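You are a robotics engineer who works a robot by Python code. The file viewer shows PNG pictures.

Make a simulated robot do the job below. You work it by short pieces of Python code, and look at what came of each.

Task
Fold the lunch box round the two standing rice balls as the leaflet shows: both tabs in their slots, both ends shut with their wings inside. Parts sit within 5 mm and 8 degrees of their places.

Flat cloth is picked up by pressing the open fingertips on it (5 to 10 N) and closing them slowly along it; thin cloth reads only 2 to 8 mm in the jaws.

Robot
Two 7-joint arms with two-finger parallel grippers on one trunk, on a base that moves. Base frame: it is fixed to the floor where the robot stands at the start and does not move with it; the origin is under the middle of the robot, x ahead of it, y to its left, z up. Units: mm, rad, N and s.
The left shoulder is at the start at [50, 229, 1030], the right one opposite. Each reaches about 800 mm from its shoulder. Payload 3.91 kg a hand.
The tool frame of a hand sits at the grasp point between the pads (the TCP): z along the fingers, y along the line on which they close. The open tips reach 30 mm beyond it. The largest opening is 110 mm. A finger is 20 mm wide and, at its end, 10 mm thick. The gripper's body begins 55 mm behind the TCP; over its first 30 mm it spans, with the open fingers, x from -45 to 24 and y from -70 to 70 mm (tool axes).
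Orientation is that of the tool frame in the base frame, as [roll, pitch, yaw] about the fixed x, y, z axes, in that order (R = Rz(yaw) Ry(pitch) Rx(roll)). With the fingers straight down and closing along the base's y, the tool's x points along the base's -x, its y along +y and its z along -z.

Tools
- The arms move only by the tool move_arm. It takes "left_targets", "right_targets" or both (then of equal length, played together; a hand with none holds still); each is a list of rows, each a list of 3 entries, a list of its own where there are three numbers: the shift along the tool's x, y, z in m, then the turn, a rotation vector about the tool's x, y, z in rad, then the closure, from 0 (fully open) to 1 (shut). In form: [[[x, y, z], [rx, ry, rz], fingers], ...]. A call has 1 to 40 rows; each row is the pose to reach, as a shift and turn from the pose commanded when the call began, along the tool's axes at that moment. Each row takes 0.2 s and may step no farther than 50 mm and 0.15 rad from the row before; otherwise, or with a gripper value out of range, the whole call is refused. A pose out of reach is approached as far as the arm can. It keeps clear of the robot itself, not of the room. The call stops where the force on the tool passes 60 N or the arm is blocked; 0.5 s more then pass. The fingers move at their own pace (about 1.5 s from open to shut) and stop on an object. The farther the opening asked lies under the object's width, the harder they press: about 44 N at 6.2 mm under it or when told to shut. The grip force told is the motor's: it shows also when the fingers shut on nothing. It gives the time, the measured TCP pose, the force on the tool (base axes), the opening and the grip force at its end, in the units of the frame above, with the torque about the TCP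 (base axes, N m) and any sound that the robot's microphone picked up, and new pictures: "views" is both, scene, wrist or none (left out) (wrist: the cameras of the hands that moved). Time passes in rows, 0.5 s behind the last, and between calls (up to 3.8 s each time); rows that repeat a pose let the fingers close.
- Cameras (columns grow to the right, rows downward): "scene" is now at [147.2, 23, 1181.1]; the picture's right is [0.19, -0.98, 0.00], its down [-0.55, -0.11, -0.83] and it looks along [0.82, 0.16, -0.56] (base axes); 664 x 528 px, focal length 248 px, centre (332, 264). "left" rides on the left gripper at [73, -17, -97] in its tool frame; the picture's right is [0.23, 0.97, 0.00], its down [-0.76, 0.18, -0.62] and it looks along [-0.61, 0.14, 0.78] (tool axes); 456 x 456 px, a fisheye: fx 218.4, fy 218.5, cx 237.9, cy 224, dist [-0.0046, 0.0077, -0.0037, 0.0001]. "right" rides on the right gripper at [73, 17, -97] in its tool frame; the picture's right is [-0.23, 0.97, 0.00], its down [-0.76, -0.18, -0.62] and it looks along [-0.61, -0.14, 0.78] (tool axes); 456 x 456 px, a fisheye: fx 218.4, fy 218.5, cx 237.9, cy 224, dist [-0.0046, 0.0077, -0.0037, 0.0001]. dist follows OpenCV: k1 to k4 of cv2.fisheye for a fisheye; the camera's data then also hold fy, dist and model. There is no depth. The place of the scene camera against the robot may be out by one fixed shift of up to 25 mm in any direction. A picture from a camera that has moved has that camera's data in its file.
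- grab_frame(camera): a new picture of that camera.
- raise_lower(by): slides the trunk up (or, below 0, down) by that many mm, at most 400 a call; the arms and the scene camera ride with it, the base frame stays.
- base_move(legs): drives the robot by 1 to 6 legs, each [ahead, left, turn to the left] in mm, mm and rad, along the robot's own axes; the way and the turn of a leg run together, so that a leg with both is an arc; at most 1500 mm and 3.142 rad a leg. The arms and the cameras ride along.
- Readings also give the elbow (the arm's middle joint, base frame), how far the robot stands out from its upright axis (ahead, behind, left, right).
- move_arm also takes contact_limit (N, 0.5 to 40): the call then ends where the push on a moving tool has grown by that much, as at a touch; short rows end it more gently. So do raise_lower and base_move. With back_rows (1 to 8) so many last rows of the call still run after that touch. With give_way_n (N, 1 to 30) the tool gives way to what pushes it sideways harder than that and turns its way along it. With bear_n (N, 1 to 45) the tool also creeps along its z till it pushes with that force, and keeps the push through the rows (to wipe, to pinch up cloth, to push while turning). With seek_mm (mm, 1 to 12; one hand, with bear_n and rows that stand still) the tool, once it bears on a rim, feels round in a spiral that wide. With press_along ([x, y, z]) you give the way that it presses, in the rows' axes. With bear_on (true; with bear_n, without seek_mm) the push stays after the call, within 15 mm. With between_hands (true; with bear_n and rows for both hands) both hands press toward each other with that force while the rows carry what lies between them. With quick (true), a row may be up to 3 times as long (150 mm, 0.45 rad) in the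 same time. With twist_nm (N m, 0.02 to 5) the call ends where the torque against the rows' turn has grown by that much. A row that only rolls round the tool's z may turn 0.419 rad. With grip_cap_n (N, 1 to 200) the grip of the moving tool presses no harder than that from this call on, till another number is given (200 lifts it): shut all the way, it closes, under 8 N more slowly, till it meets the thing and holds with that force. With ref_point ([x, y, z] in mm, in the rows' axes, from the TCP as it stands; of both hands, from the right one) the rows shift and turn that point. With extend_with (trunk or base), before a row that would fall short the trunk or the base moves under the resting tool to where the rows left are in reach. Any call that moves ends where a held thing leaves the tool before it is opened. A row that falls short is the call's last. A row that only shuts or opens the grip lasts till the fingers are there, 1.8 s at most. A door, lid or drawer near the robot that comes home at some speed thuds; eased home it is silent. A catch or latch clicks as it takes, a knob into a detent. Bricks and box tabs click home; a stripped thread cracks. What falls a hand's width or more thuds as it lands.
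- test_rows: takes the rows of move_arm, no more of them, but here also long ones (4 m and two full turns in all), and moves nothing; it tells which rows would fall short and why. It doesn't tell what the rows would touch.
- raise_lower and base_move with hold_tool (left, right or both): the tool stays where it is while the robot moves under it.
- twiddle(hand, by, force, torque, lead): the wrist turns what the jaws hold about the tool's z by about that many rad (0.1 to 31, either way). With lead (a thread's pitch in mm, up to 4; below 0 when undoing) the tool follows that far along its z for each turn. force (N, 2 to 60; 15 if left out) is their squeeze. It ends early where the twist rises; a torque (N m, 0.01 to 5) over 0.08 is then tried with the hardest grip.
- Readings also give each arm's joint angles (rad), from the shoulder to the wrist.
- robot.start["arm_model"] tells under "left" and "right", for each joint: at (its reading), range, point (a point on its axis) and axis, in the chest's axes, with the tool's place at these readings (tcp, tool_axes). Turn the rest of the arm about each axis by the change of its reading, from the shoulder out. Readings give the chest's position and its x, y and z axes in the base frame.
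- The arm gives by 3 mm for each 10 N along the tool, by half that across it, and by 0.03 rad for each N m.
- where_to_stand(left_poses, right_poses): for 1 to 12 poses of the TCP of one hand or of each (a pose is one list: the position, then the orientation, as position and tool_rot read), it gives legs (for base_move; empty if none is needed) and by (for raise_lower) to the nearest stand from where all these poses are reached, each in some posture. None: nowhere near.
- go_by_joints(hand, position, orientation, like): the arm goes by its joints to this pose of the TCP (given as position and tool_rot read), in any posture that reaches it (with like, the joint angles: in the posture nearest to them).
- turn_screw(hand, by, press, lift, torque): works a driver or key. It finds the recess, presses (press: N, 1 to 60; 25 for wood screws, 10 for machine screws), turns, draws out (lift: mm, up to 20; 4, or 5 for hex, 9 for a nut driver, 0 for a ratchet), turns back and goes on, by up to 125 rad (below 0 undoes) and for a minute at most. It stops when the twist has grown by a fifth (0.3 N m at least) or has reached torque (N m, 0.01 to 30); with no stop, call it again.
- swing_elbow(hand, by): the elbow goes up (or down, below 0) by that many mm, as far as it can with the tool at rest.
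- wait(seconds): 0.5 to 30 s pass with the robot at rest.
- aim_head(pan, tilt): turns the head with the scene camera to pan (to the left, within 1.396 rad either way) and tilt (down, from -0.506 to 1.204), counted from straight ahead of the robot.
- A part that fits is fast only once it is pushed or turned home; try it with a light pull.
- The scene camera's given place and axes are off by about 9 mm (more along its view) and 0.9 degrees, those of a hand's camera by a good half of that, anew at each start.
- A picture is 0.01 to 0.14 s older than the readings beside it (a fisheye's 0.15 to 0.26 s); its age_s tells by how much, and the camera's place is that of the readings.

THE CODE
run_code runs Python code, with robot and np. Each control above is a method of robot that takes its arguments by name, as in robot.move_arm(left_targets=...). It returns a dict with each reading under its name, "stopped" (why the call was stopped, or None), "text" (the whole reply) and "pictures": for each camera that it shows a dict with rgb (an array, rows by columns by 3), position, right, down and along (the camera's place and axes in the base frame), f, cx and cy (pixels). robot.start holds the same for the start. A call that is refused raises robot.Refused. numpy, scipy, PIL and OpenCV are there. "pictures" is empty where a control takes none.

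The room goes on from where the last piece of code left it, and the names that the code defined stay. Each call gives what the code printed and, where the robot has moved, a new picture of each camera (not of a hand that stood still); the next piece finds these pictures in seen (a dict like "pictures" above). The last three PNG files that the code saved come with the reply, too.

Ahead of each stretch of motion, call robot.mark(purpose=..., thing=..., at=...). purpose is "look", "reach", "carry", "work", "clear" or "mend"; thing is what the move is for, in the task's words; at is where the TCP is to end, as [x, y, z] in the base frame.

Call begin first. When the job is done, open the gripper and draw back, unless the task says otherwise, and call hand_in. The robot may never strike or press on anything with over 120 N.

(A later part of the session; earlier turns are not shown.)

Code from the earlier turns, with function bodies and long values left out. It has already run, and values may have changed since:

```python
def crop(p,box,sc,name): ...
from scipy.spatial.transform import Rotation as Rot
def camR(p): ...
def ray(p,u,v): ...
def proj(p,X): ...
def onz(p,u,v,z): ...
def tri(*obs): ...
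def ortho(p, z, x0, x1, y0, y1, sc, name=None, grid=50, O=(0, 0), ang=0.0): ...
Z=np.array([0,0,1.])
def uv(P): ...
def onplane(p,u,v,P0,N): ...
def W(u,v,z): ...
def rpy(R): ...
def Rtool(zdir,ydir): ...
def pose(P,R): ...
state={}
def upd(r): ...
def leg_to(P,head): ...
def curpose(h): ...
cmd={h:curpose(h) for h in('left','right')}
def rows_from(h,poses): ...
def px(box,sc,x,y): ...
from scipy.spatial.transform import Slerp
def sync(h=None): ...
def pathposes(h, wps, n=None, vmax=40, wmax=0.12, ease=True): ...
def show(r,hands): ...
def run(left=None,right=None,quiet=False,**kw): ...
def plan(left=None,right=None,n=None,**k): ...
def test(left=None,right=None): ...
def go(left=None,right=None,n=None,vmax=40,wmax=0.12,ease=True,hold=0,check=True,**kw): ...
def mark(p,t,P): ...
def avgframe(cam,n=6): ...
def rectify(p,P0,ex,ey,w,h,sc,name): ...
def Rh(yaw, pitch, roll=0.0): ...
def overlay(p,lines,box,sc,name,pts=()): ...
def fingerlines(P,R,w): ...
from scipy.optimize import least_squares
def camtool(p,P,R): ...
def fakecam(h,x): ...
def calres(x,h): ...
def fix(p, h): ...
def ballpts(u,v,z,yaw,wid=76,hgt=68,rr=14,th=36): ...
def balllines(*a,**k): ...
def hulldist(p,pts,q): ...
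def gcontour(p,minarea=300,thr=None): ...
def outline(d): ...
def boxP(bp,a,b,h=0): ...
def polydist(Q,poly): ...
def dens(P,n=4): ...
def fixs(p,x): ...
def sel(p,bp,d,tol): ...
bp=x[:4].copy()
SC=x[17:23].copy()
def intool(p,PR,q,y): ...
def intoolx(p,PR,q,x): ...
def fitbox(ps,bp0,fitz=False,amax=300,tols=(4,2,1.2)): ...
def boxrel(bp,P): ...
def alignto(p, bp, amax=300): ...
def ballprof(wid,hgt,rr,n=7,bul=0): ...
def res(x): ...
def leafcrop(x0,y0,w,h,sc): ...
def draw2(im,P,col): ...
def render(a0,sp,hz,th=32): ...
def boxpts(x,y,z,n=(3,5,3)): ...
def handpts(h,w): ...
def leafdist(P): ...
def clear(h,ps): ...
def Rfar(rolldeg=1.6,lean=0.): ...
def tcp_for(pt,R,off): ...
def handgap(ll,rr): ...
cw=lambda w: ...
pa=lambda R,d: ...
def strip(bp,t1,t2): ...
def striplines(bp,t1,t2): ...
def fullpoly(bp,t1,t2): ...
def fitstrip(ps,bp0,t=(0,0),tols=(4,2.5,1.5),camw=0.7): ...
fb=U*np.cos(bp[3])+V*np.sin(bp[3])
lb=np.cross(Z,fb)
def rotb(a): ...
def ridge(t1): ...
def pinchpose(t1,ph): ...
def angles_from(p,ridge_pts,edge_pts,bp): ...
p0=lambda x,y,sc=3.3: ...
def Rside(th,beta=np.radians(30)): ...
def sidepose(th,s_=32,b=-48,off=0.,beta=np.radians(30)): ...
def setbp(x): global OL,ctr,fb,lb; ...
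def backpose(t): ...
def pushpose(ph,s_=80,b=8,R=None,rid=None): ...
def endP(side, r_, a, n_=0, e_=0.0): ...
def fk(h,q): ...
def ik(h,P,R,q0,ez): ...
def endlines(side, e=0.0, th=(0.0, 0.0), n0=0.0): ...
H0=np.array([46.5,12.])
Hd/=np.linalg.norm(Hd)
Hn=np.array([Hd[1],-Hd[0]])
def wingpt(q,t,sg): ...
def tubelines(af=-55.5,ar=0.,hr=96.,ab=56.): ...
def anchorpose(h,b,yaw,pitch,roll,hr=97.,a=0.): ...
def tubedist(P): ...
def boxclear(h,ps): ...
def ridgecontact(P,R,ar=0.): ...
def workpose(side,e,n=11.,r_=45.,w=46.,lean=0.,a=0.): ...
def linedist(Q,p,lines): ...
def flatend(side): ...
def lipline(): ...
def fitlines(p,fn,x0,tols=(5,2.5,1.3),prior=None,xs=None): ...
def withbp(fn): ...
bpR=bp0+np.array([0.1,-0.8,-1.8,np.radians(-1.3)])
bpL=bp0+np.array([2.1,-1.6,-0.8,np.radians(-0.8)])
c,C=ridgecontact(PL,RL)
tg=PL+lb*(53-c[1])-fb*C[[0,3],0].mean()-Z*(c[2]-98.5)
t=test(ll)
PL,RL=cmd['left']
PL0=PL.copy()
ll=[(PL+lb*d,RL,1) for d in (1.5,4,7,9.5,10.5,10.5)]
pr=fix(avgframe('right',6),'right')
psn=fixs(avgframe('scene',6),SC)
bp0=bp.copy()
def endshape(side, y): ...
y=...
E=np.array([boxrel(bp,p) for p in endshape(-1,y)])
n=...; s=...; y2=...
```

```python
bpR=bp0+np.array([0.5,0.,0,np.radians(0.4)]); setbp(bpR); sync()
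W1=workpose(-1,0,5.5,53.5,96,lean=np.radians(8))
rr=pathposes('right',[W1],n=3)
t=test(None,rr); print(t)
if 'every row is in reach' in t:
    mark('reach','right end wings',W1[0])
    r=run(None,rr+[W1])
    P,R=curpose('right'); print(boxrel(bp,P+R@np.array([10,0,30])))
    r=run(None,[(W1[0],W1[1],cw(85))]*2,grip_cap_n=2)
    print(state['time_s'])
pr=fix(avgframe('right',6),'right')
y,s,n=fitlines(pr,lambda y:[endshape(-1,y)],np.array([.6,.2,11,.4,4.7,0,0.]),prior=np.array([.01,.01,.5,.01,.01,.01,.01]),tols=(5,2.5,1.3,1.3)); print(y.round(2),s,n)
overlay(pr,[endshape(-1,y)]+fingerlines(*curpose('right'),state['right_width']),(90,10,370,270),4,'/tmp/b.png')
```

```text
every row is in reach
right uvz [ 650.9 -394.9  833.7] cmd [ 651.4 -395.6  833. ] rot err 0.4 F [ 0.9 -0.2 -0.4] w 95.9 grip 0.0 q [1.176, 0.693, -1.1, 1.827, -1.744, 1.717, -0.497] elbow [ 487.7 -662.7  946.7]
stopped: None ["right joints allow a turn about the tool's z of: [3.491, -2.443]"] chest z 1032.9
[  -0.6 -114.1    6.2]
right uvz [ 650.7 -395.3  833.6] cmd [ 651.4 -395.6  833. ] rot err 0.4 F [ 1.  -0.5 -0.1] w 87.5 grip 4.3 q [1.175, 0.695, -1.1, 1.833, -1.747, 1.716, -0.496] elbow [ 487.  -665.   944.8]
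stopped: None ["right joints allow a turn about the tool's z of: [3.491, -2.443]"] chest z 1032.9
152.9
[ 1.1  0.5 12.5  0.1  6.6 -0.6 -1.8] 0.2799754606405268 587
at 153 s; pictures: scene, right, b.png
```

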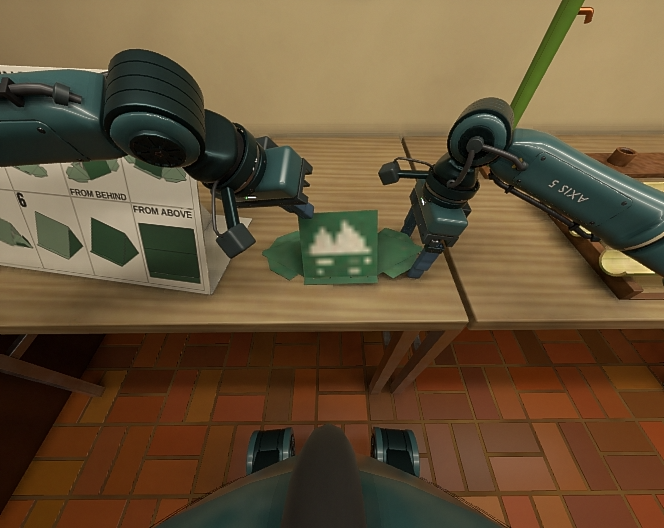

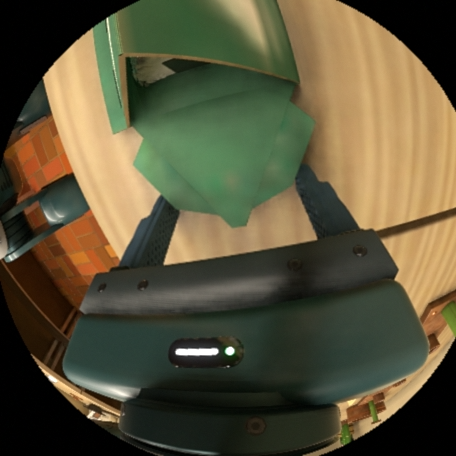

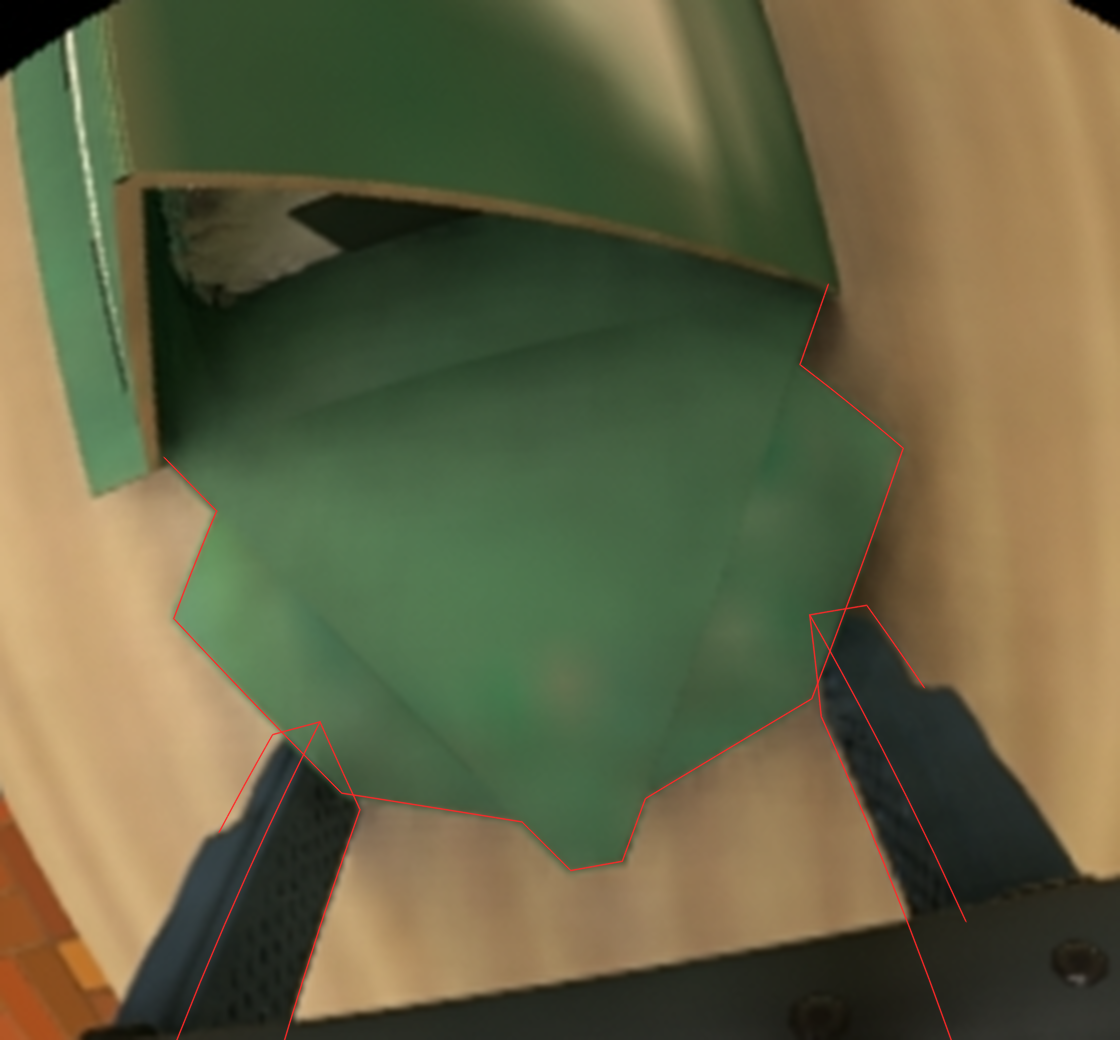

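```python
sync('left'); PL,RL=cmd['left']; print(boxrel(bp,PL)-boxrel(bp,PL0))
d0=(PL-PL0)@lb+1.2
ll=[(PL-lb*d0*s,RL,1) for s in (0.15,0.4,0.65,0.9,1,1)]
mark('work','right end wings',ll[-1][0])
r=run(ll,None,bear_n=10,press_along=[float(x) for x in RL.T@(-Z)],bear_on=True)
print(boxrel(bp,curpose('left')[0])-boxrel(bp,PL0)); show(r,['right'])
pr=fix(avgframe('right',6),'right')
y,s,n=fitlines(pr,lambda y:[endshape(-1,y)],np.array([.6,.2,0,.4,10,20,20.]),prior=np.array([.01,.01,.5,.01,.01,.01,.01]),tols=(8,5,2.5,1.3,1.3)); print(y.round(2),s,n)
overlay(pr,[endshape(-1,y)]+fingerlines(*curpose('right'),state['right_width']),(90,10,370,270),4,'/tmp/b.png')
psn=fixs(avgframe('scene',6),SC); crop(psn,(230,150,480,310),5,'/tmp/c.png')
```

```text
[-0.3  8.2 -0.5]
left uvz [ 639.8 -208.3  924.9] cmd [ 639.8 -208.3  924.9] rot err 0.0 F [-1.5  0.6  2. ] w 0.2 grip 34.2 q [1.761, 0.71, -1.63, 2.129, 1.306, -1.031, 1.274] elbow [ 486.5  164.9 1077.7]
stopped: stopped in row 6 (right hand): the held thing left the tool; the commanded pose is now the measured one ["left joints allow a turn about the tool's z of: [4.363, -1.745]", 'stopped in row 6 (right hand): the held thing left the tool; the commanded pose is now the measured one'] chest z 1032.7
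[ 0.   1.5 -0.4]
right uvz [ 650.3 -397.   834.4] cmd [ 651.4 -395.6  833. ] rot err 0.3 F [ 0.6 -0.2  0.2] w 85.2 grip 0.9 q [1.176, 0.696, -1.1, 1.834, -1.747, 1.717, -0.49] elbow [ 487.  -665.   944.8]
stopped: stopped in row 6 (right hand): the held thing left the tool; the commanded pose is now the measured one ["left joints allow a turn about the tool's z of: [4.363, -1.745]", 'stopped in row 6 (right hand): the held thing left the tool; the commanded pose is now the measured one'] chest z 1032.7
[ 0.8  0.2  2.4  0.2 17.5 -0.2  0.1] 0.3013540613462717 576
at 155 s; pictures: scene, left, b.png, c.png
```

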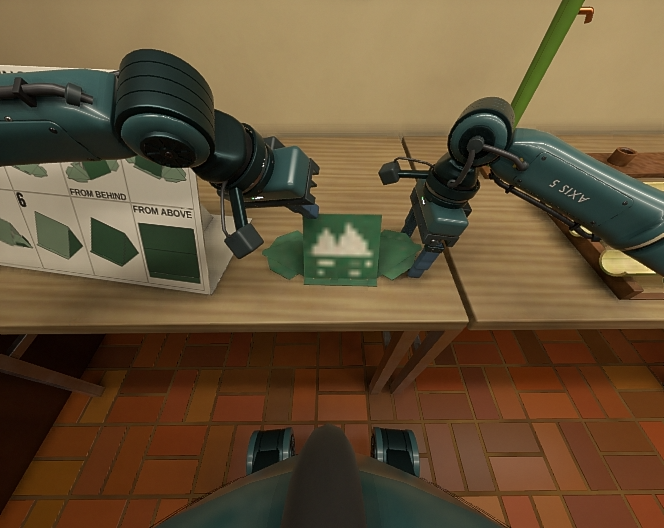

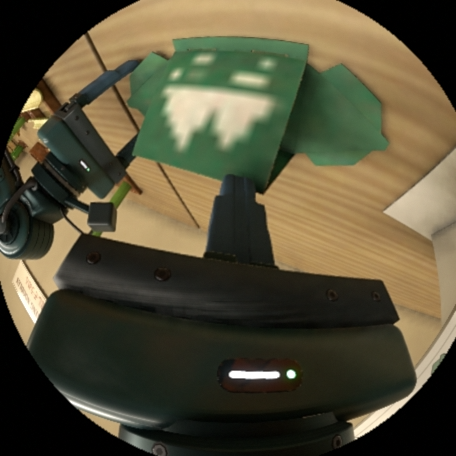

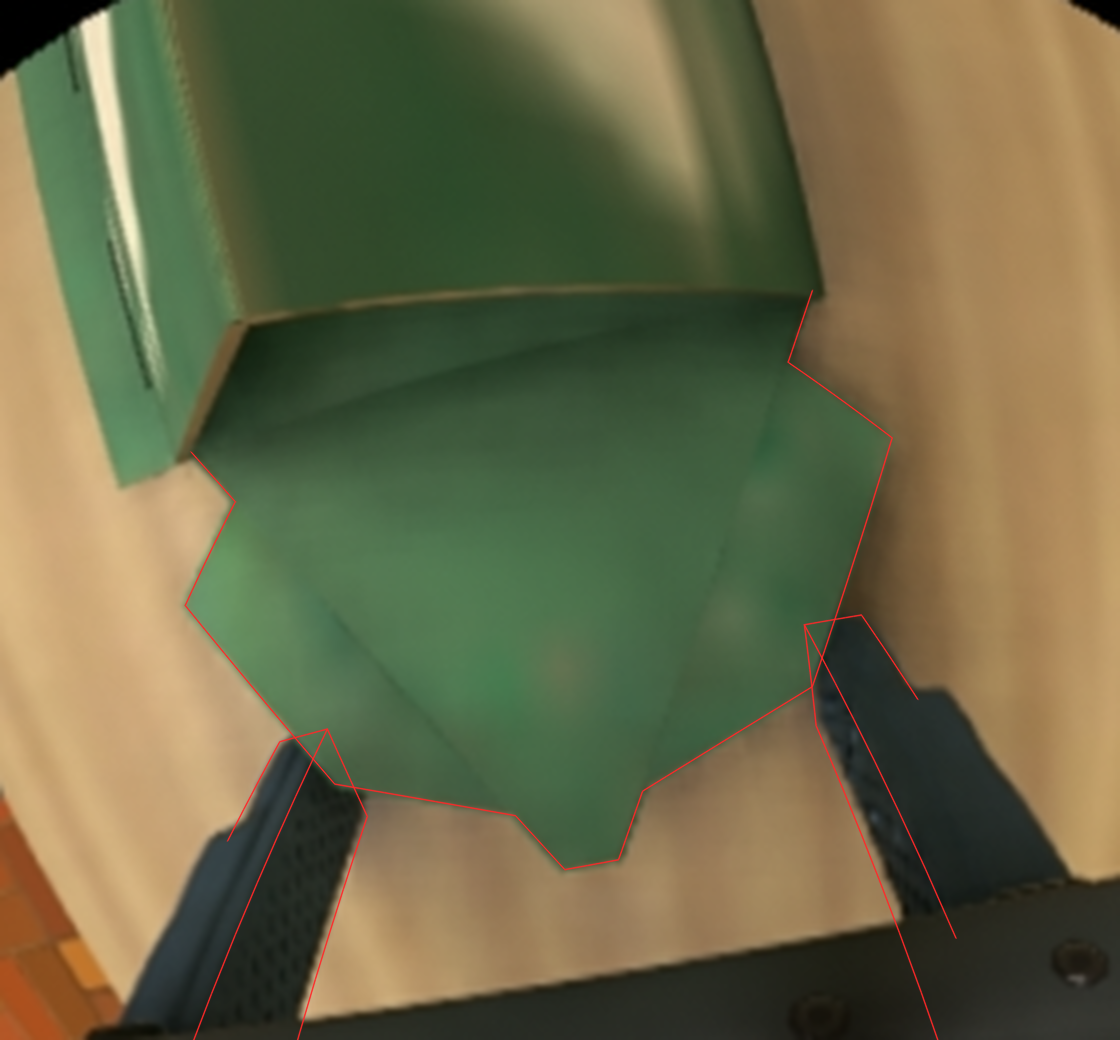

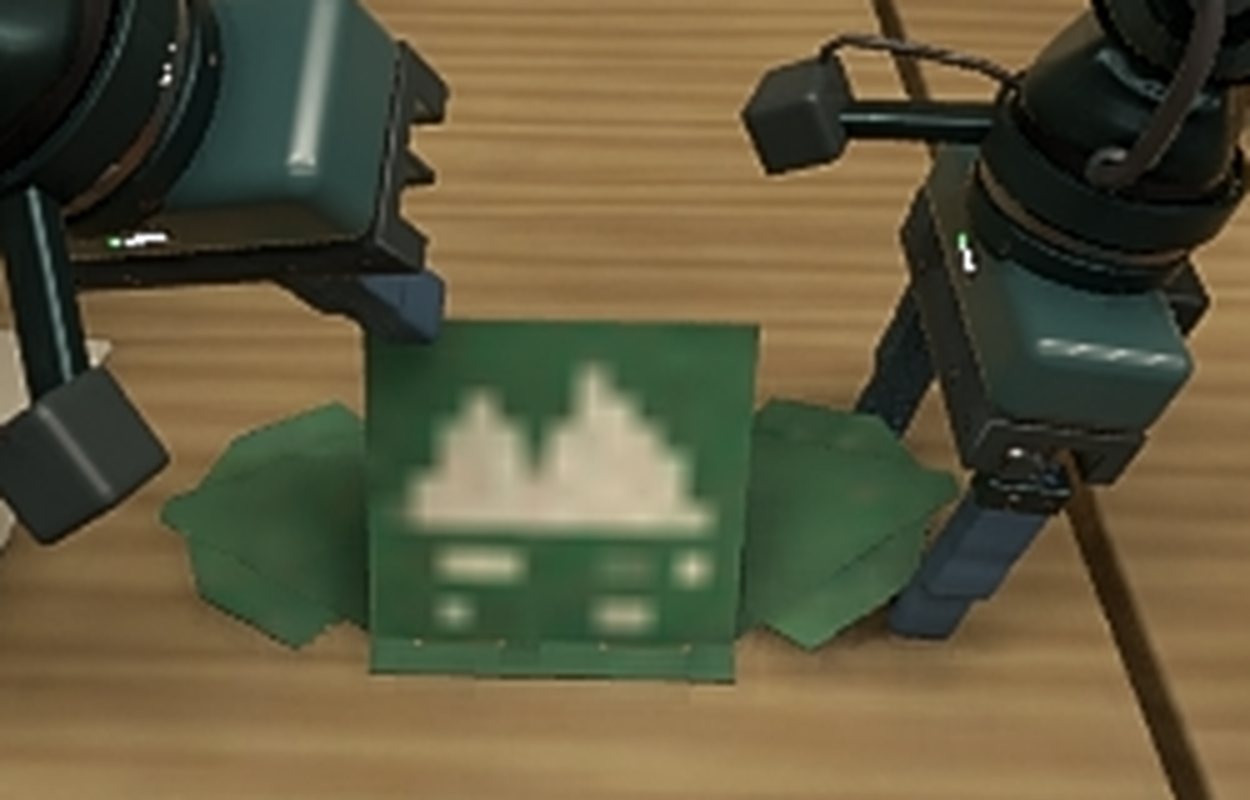

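```python
sync()
def wingc(side,e,t,sg,s,d=19.,n0=0.):
    q=H0+s*Hd+d*Hn; r_,a,n=wingpt(q,t,sg); return endP(side,r_,a,n+n0,e)
def follow(side,ref,st0,st,s):
    # hand pose that keeps both pads on the same points of the wing edges; st=(e,front,back) in degrees
    A0,B0=[wingc(side,np.radians(st0[0]),np.radians(t),sg,s) for sg,t in((-1,st0[1]),(1,st0[2]))]
    A,B=[wingc(side,np.radians(st[0]),np.radians(t),sg,s) for sg,t in((-1,st[1]),(1,st[2]))]
    d0=(B0-A0)/np.linalg.norm(B0-A0); d=(B-A)/np.linalg.norm(B-A); ax=np.cross(d0,d); Rr=Rot.from_rotvec(ax/max(np.linalg.norm(ax),1e-9)*np.arcsin(np.linalg.norm(ax))).as_matrix()
    return (A+B)/2+Rr@(ref[0]-(A0+B0)/2),Rr@ref[1],np.linalg.norm(B-A)
refR=cmd['right']; st0=(17.5,0,0)
rr=[]
for k,(e,t) in enumerate(((17.8,4),(18.2,12),(18.6,21),(19,29),(19,32),(19,32))):
    P,R,w=follow(-1,refR,st0,(e,0,t),41); rr.append((P+lb*min(1,0.3*(k+1)),R,cw(80))); print(boxrel(bp,P),round(w,1))
t=test(None,rr); print(t,boxclear('right',rr).round())
if 'every row is in reach' in t:
    mark('work','right end wings',rr[-1][0])
    r=run(None,rr,grip_cap_n=2)
pr=fix(avgframe('right',6),'right')
for g in ((0,30),(-30,0)):
    y,s,n=fitlines(pr,lambda y:[endshape(-1,y)],np.array([.6,.2,2,.4,19,*g]),prior=np.array([.01,.01,.5,.01,.01,.01,.01]),tols=(8,5,2.5,1.3,1.3)); print(y.round(2),s,n)
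    if g[0]==0: yy=y
overlay(pr,[endshape(-1,yy)]+fingerlines(*curpose('right'),state['right_width']),(90,10,370,270),4,'/tmp/b.png')
psn=fixs(avgframe('scene',6),SC); crop(psn,(230,150,480,310),5,'/tmp/c.png')
```

```text
[  -1.3 -130.1   36.1] 84.8
[  -1.8 -129.5   37.6] 84.6
[  -2.5 -128.8   39.3] 84.0
[  -3.2 -128.    40.6] 83.3
[  -3.5 -127.7   41. ] 83.0
[  -3.5 -127.7   41. ] 83.0
every row is in reach [32. 34. 35. 36. 37. 37.]
right uvz [ 648.5 -392.7  839. ] cmd [ 648.  -393.3  840.2] rot err 0.3 F [ 0.1 -1.6  0.7] w 81.0 grip 1.3 q [1.176, 0.721, -1.103, 1.922, -1.82, 1.677, -0.506] elbow [ 482.8 -670.1  948.4]
stopped: None ["right joints allow a turn about the tool's z of: [3.665, -2.443]"] chest z 1032.9
[ 0.8  1.8  1.4 -1.  18.7 18.1 31.4] 0.3328253946780427 574
[ 0.8  1.8  1.4 -1.  18.7 17.9 31.4] 0.33344912658081005 574
at 157 s; pictures: scene, right, b.png, c.png
```

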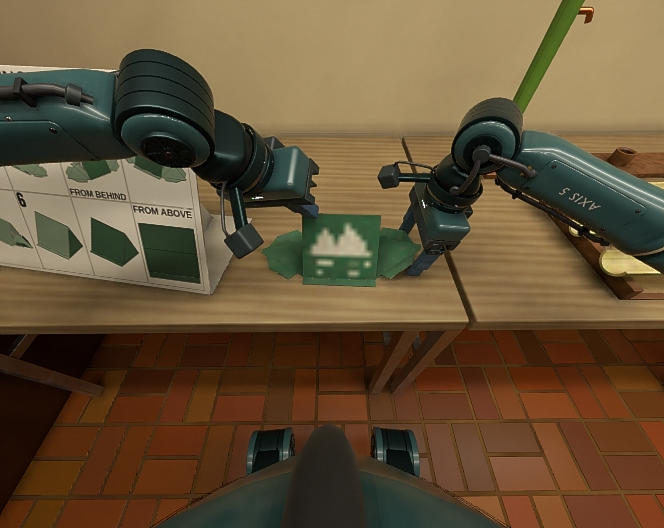

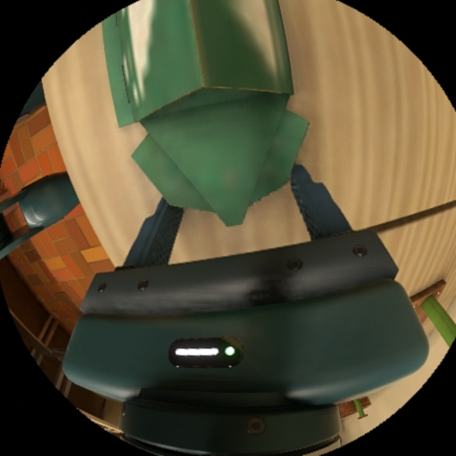

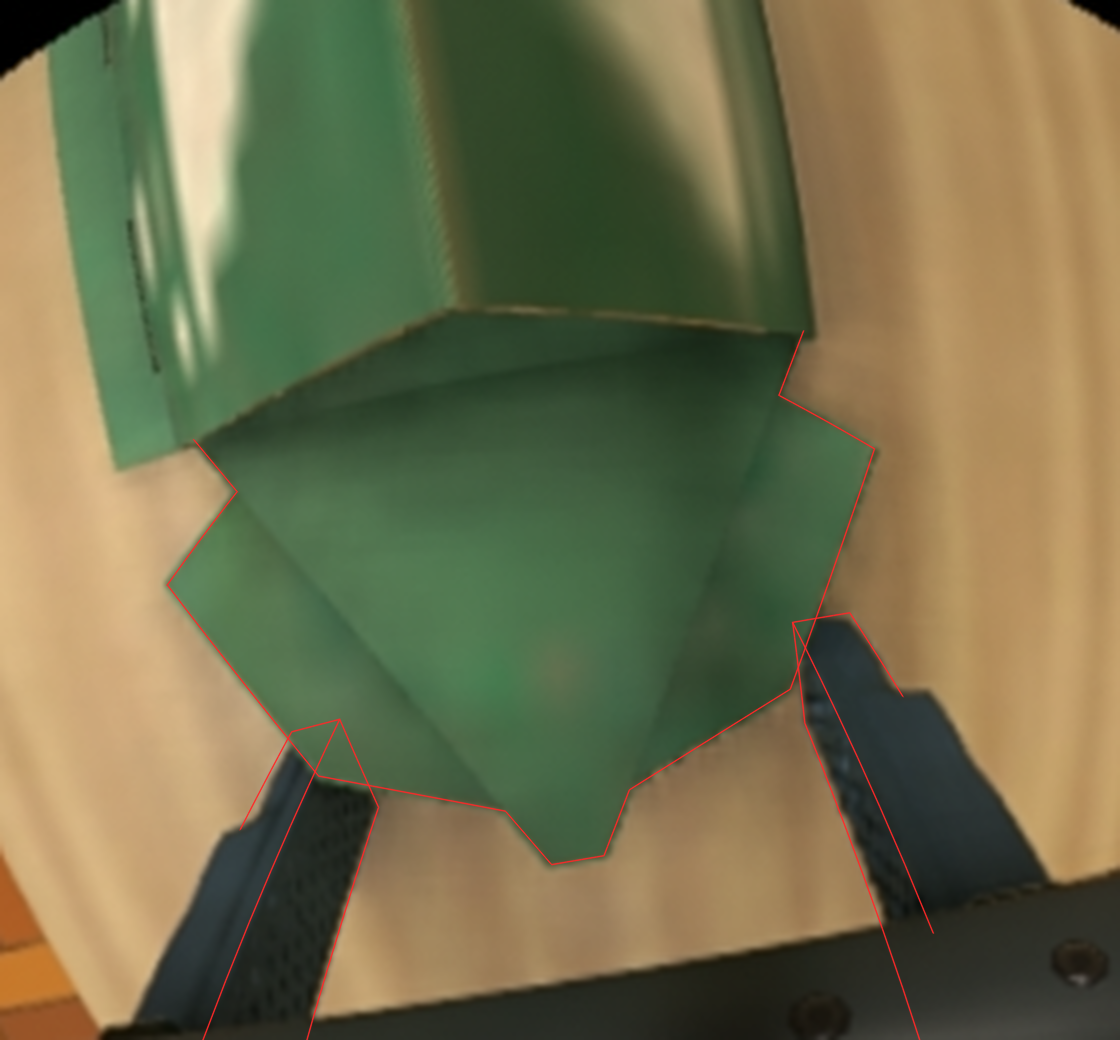

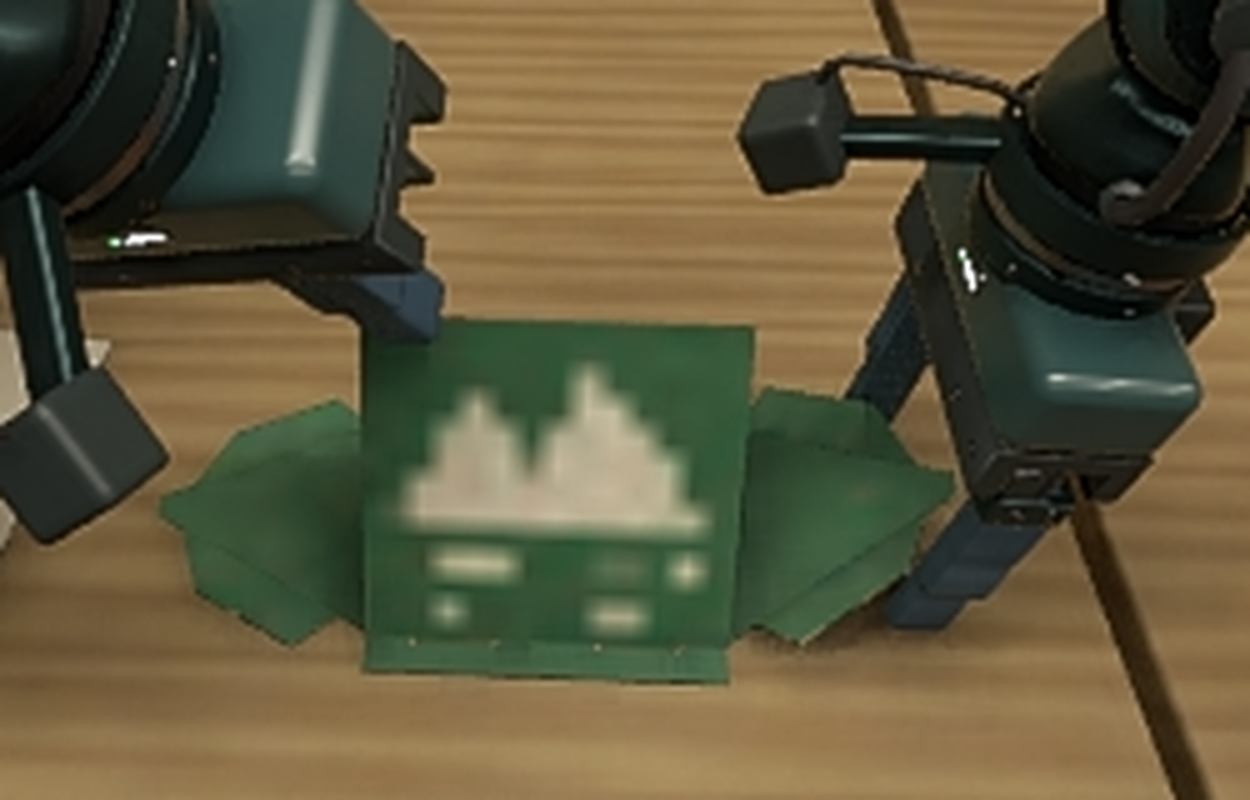

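```python
def contacts(h,side,y):
    P,R=curpose(h); w=state[h+'_width']; E=endshape(side,y); out=[]
    for A,B in ((E[2],E[3]),(E[9],E[8])):
        best=None
        for sg in(-1,1):
            f=least_squares(lambda x:P+R@np.array([10,sg*w/2,x[0]])-(A+(B-A)*x[1]),[20,.8])
            if best is None or f.cost<best.cost: best=f
        out.append((round(30-best.x[0],1),round(6+42.1*best.x[1],1),round(np.sqrt(2*best.cost),1)))
    return out
print('above tip, s, gap',contacts('right',-1,yy))
P,R=curpose('right'); print(boxrel(bp,P+R@np.array([10,0,30])),np.array([fb,lb,Z])@R)
# least wing angle at which the wing passes the tube's inner face, for each end angle (hinges at mid thickness)
def wingpoly(t,e,nn):
    out=[]
    for q0,q1 in (((46.5,12),(60,26.7)),((60,26.7),(39.3,63.4)),((39.3,63.4),(10.3,74.6))):
        for k in np.linspace(0,1,25):
            q=np.array(q0)*(1-k)+np.array(q1)*k; s=(q-H0)@Hd; d=(q-H0)@Hn
            p=H0+s*Hd+(d*np.cos(t)+nn*np.sin(t))*Hn; n=d*np.sin(t)-nn*np.cos(t)
            out.append((p[0],p[1]*np.cos(e)-n*np.sin(e),p[1]*np.sin(e)+n*np.cos(e)))
    return np.array(out)
for e in range(30,95,5):
    for t in np.arange(60,140,0.5):
        Q=wingpoly(np.radians(t),np.radians(e),1.0); Q=Q[Q[:,1]<0]
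        if len(Q)==0 or (Q[:,0]*0.866+Q[:,2]*0.5<55.3*0.866-1).all(): break
    print(e,t,len(Q))
```

```text
above tip, s, gap [(np.float64(20.2), np.float64(47.8), np.float64(1.9)), (np.float64(13.2), np.float64(42.1), np.float64(1.1))]
[  -0.6 -112.    11.6] [[-0.1  1.   0.1]
 [ 1.   0.1  0.1]
 [ 0.1  0.1 -1. ]]
30 60.0 0
35 60.0 0
40 60.0 0
45 60.0 0
50 60.0 0
55 103.5 20
60 102.5 27
65 101.0 34
70 100.0 44
75 100.0 51
80 102.0 58
85 105.0 65
90 139.5 75
at 157 s; pictures: none, as the robot has not moved
```

```python
pl=fix(avgframe('left',10),'left'); pr=fix(avgframe('right',10),'right'); psn=fixs(avgframe('scene',10),SC)
def withbp2(fn,y):
    old=bp.copy(); bp[:]=bp0+np.array([y[0],y[1],y[2],np.radians(y[3])]); L=fn(); bp[:]=old; return L
ys,s,n=fitlines(psn,withbp(lambda:[flatend(1)[:-2],lipline()]),np.array([2,2,1.8,-1.]),prior=np.array([.01,.01,10,.01])); print(ys,s,n)
yl,s,n=fitlines(pl,withbp(lambda:[flatend(1),lipline()]),np.array([2,2,1.,-1.]),prior=np.array([.01,.01,.01,.01])); print(yl,s,n)
f1,s,n=fitlines(psn,lambda y:[endshape(-1,np.r_[ys[:2],ys[2]+y[3],ys[3],y[:3]])[:-1]],np.array([18.,10,30,1]),prior=np.array([.01,.01,.01,1]),tols=(3,2,1.3)); print('scene',f1,s,n)
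f2,s,n=fitlines(pl,lambda y:[endshape(-1,np.r_[yl[:2],yl[2]+y[3],yl[3],y[:3]])[:5]],np.array([18.,10,30,1]),prior=np.array([.01,.01,1,1]),tols=(3,2,1.3)); print('left',f2,s,n)
FL=fingerlines(*curpose('right'),state['right_width'])
overlay(psn,[endshape(-1,np.r_[ys[:2],ys[2]+f1[3],ys[3],f1[:3]])]+FL,(360,210,450,290),12,'/tmp/c.png')
overlay(pl,[endshape(-1,np.r_[yl[:2],yl[2]+f2[3],yl[3],f2[:3]])]+FL,(100,30,200,130),10,'/tmp/a.png')
crop(pr,(125,130,245,250),9,'/tmp/b.png')
```

```text
[ 2.4  1.8  1.8 -1.2] 0.17173865819042047 352
[ 2.2 -0.2  2.5 -0.9] 0.36070121665376464 760
scene [19.7 11.3 27.9 -1.3] 0.36265427543892825 189
left [20.5  9.2 30.  -1.2] 0.47532031063115665 120
at 157 s; pictures: c.png, a.png, b.png
```

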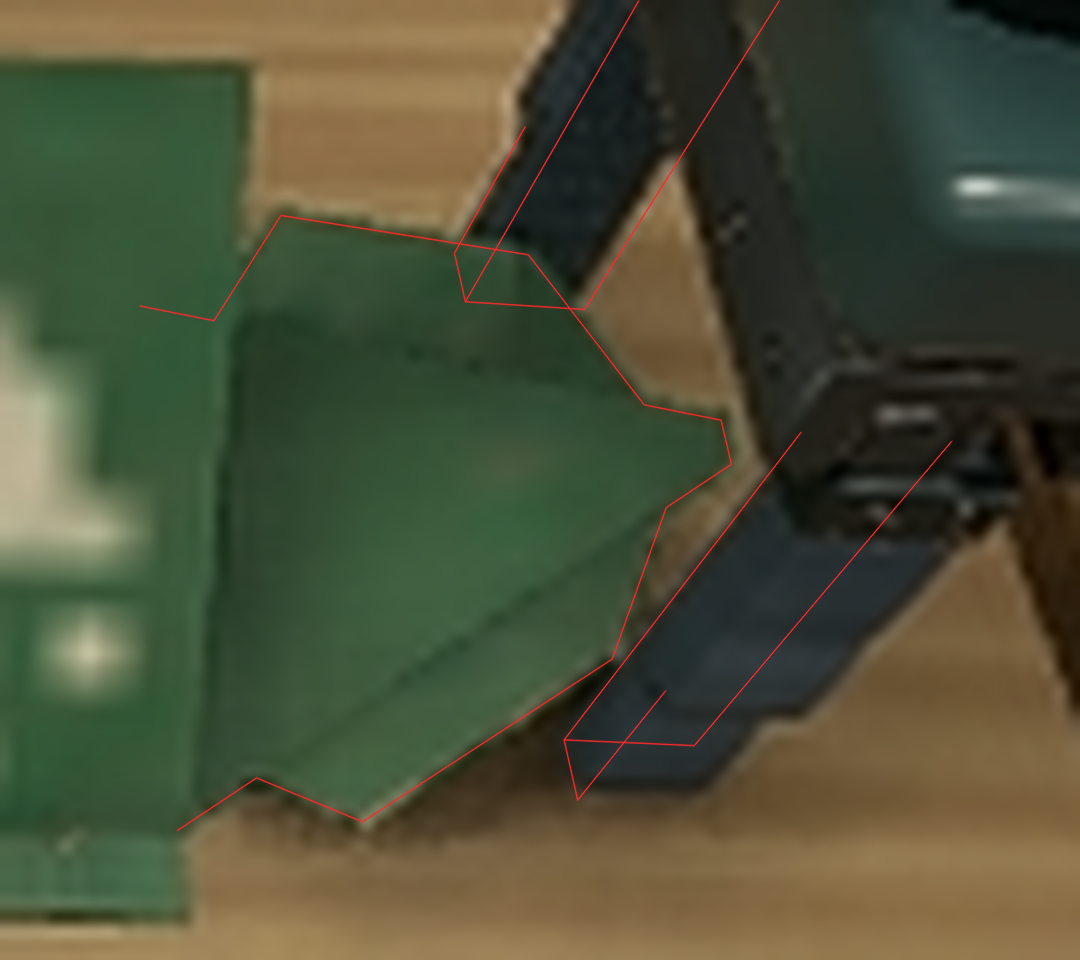

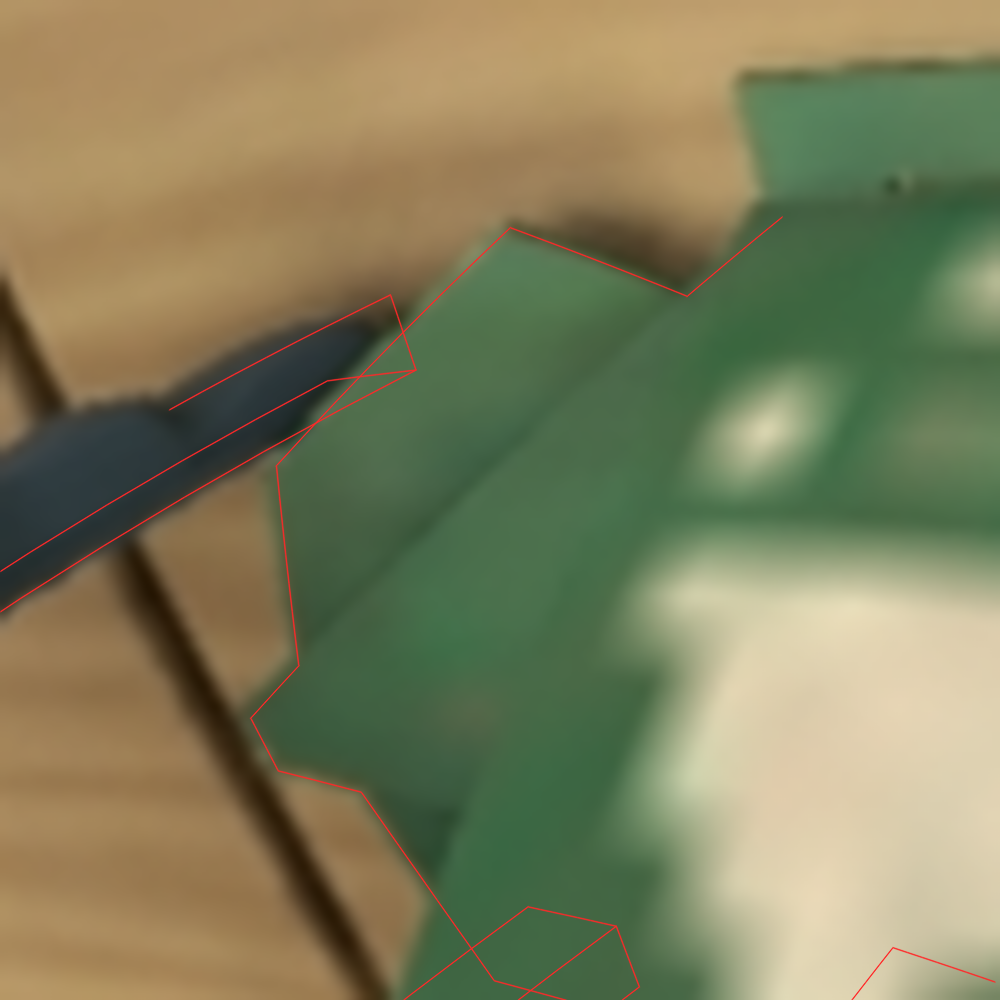

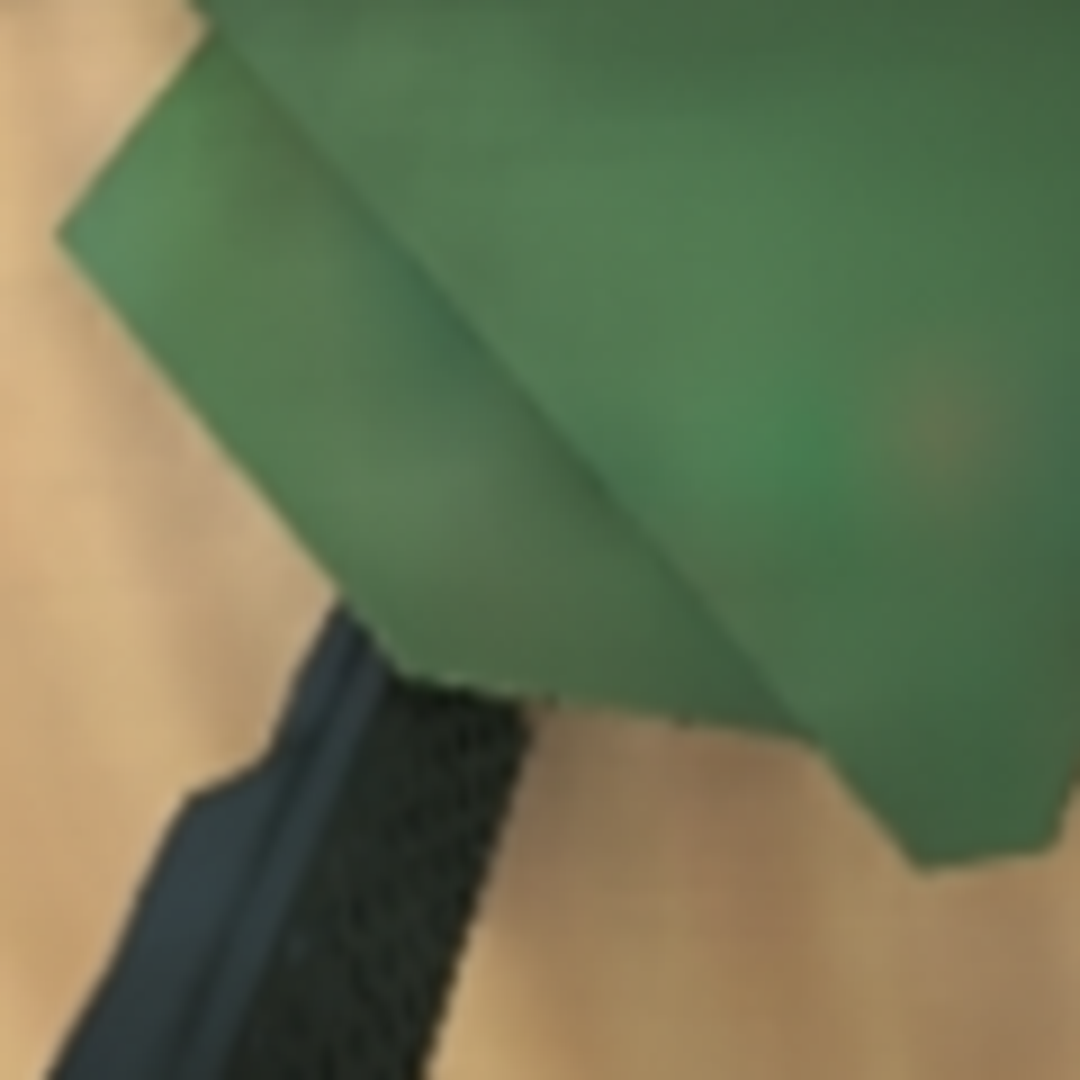

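```python
sync(); PL,RL=cmd['left']
mark('work','lunch box ridge',PL)
r=run([(PL,RL,1)]*4,None,bear_n=10,press_along=[float(x) for x in RL.T@(-Z)],bear_on=True)
bpR=bp0+np.array([0.8,1.8,0,np.radians(-1.0)]); setbp(bpR); bp0=bp.copy()
sync('right'); P,R=cmd['right']
Rn=Rot.from_rotvec(-lb*np.radians(4.5)).as_matrix()@Rh(bp[3]-np.pi/2,-np.radians(8))
Pn=tcp_for(boxP(bp,-0.5,-103,13),Rn,(10,0,30))
print(np.array([fb,lb,Z])@Rn,boxrel(bp,P),boxrel(bp,Pn))
S=Slerp([0,1],Rot.from_matrix([R,Rn]))
rr=[(P,R,cw(100))]*2+[(P+(Pn-P)*s,S(s).as_matrix(),cw(100)) for s in (0.15,0.5,0.85,1)]
t=test(None,rr); print(t,boxclear('right',rr).round())
if 'every row is in reach' in t:
    mark('mend','right end wings',Pn)
    r=run(None,rr,grip_cap_n=12)
pr=fix(avgframe('right',6),'right')
yy,s,n=fitlines(pr,lambda y:[endshape(-1,y)],np.array([0,0,0,0,17,8,25.]),prior=np.array([.01,.01,.5,.01,.01,.01,.01]),tols=(8,5,2.5,1.3,1.3)); print(yy.round(2),s,n)
print(contacts('right',-1,yy))
overlay(pr,[endshape(-1,yy)]+fingerlines(*curpose('right'),state['right_width']),(90,10,370,270),4,'/tmp/b.png')
psn=fixs(avgframe('scene',6),SC); crop(psn,(230,150,480,310),5,'/tmp/c.png')
```

```text
left uvz [ 640.5 -207.   923.9] cmd [ 640.5 -207.   923.9] rot err 0.0 F [-0.5  1.3  1. ] w 0.2 grip 34.0 q [1.759, 0.71, -1.63, 2.133, 1.295, -1.031, 1.278] elbow [ 488.7  165.7 1076.5]
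stopped: stopped in row 3 (right hand): the held thing left the tool; the commanded pose is now the measured one ["left joints allow a turn about the tool's z of: [4.363, -1.745]", 'stopped in row 3 (right hand): the held thing left the tool; the commanded pose is now the measured one'] chest z 1032.8
[[-0.   1.   0.1]
 [ 1.   0.   0.1]
 [ 0.1  0.1 -1. ]] [  -0.5 -127.6   40.3] [  -2.7 -117.1   41.2]
every row is in reach [36. 36. 36. 36. 37. 37.]
right uvz [ 645.8 -383.1  840.9] cmd [ 646.4 -381.7  840.4] rot err 0.5 F [-0.9  0.1  0.7] w 100.1 grip 0.8 q [1.187, 0.679, -1.107, 1.902, -1.806, 1.709, -0.407] elbow [ 490.8 -661.6  944.4]
stopped: None ["right joints allow a turn about the tool's z of: [3.491, -2.618]"] chest z 1032.9
[-0.3  1.4  1.6 -0.2  7.8 14.6 22.6] 0.2996745445323861 575
[(np.float64(2.6), np.float64(27.8), np.float64(2.2)), (np.float64(-2.3), np.float64(27.1), np.float64(1.4))]
at 160 s; pictures: scene, right, b.png, c.png
```

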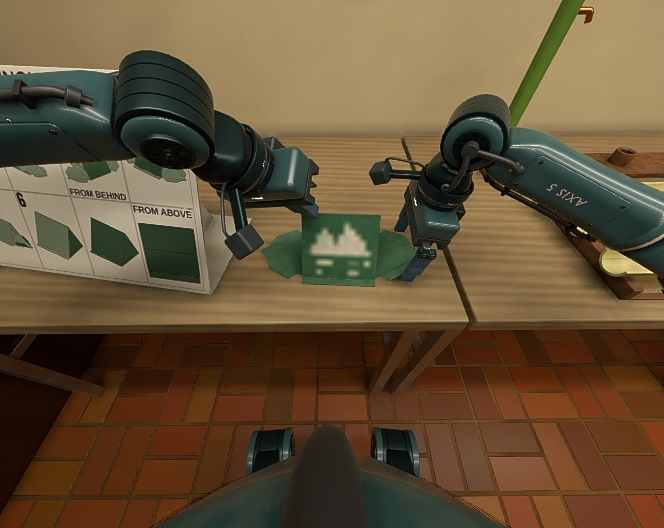

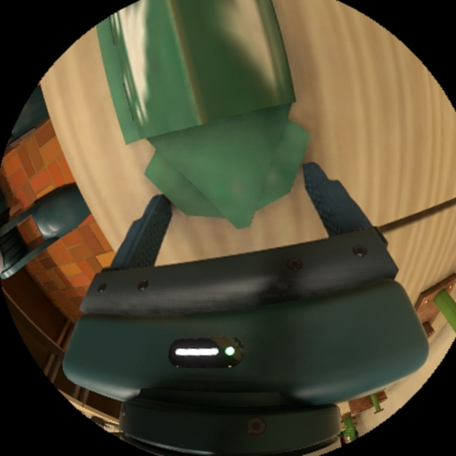

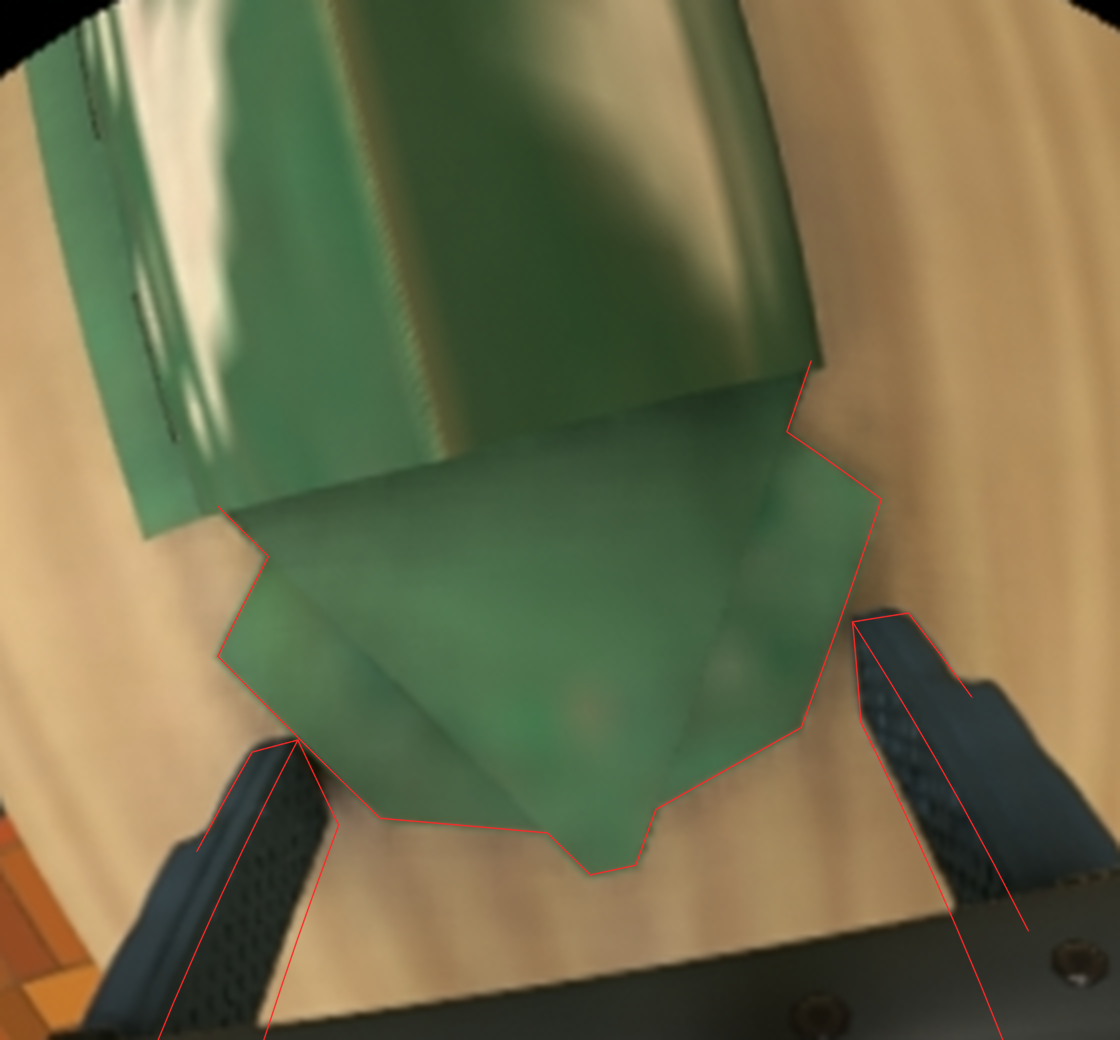

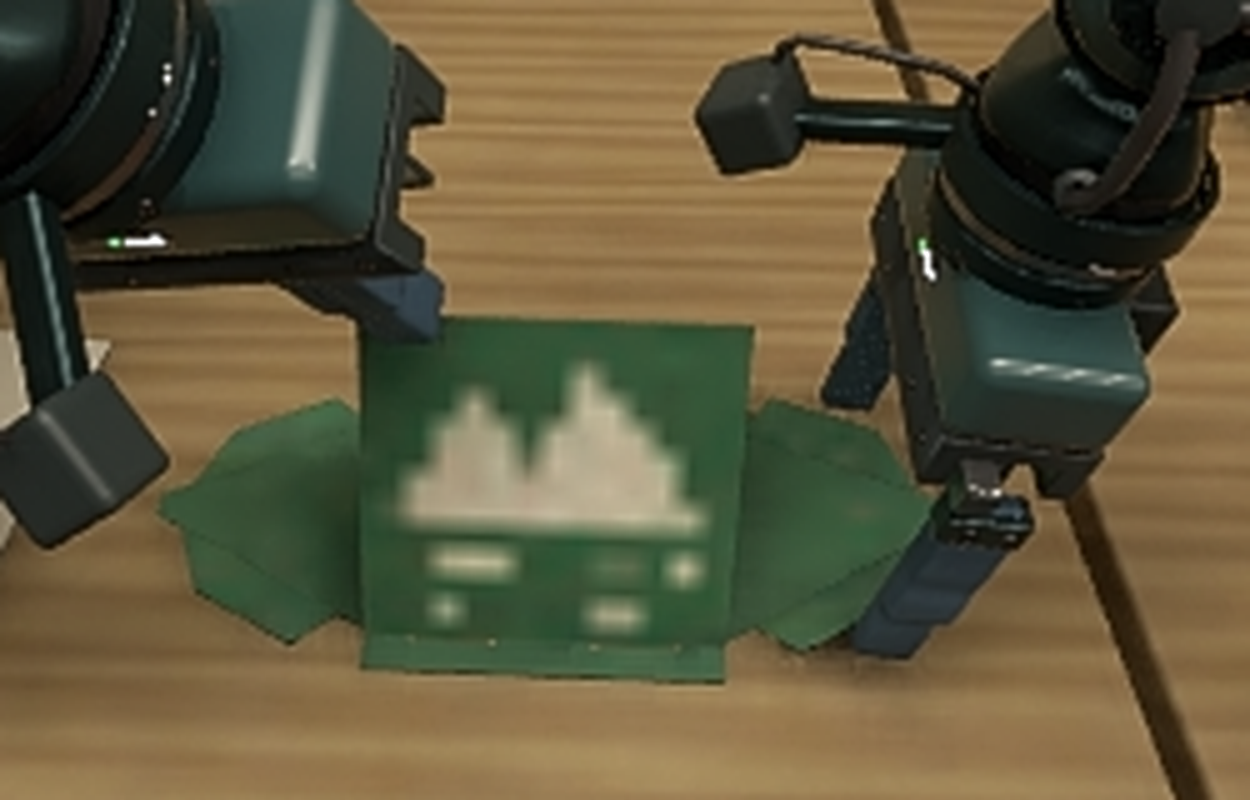

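```python
def full(side,y,lip=True):
    return [endshape(side,y)]+withbp2(lambda:[lipline(),[boxP(bp,56.2,side*61.4,-0.5),boxP(bp,56.2,-side*20,-0.5)]],y)
for g in ((7,4,12),(8,14,22)):
    yy,s,n=fitlines(pr,lambda y:full(-1,y),np.array([0,1,1,0,*g],float),prior=np.array([.01,.01,.01,.01,.01,.01,.01]),tols=(4,2.5,1.3,1.3)); print(yy.round(2),s,n)
ys,s,n=fitlines(psn,withbp(lambda:[flatend(1)[:-2],lipline()]),np.array([2,0,1.8,0.]),prior=np.array([.01,.01,10,.01])); print(ys,s,n)
f1,s,n=fitlines(psn,lambda y:[endshape(-1,np.r_[ys[:2],ys[2]+y[3],ys[3],y[:3]])[:-1]],np.array([8.,5,12,0]),prior=np.array([.01,.01,.01,10]),tols=(3,2,1.3)); print('scene',f1,s,n)
overlay(pr,full(-1,yy),(90,10,370,270),4,'/tmp/b.png')
show(upd(robot.grab_frame(camera='left')),['left']) if False else None
print(state['left_ft_force'],boxrel(bp,curpose('left')[0]))
```

```text
[-0.9  1.1 -0.2  0.1  9.3 19.7 19.2] 0.4325530521100237 1053
[-0.9  1.1 -0.2  0.1  9.3 19.7 19.2] 0.4325420191655602 1053
[ 2.3  0.6  1.8 -0.3] 0.17856754338958236 352
scene [ 8.   3.1 14.2 -0. ] 0.32877412016606 146
[1.3, 0.4, 0.3] [-16.8  57.2 124.7]
at 160 s; pictures: b.png
```

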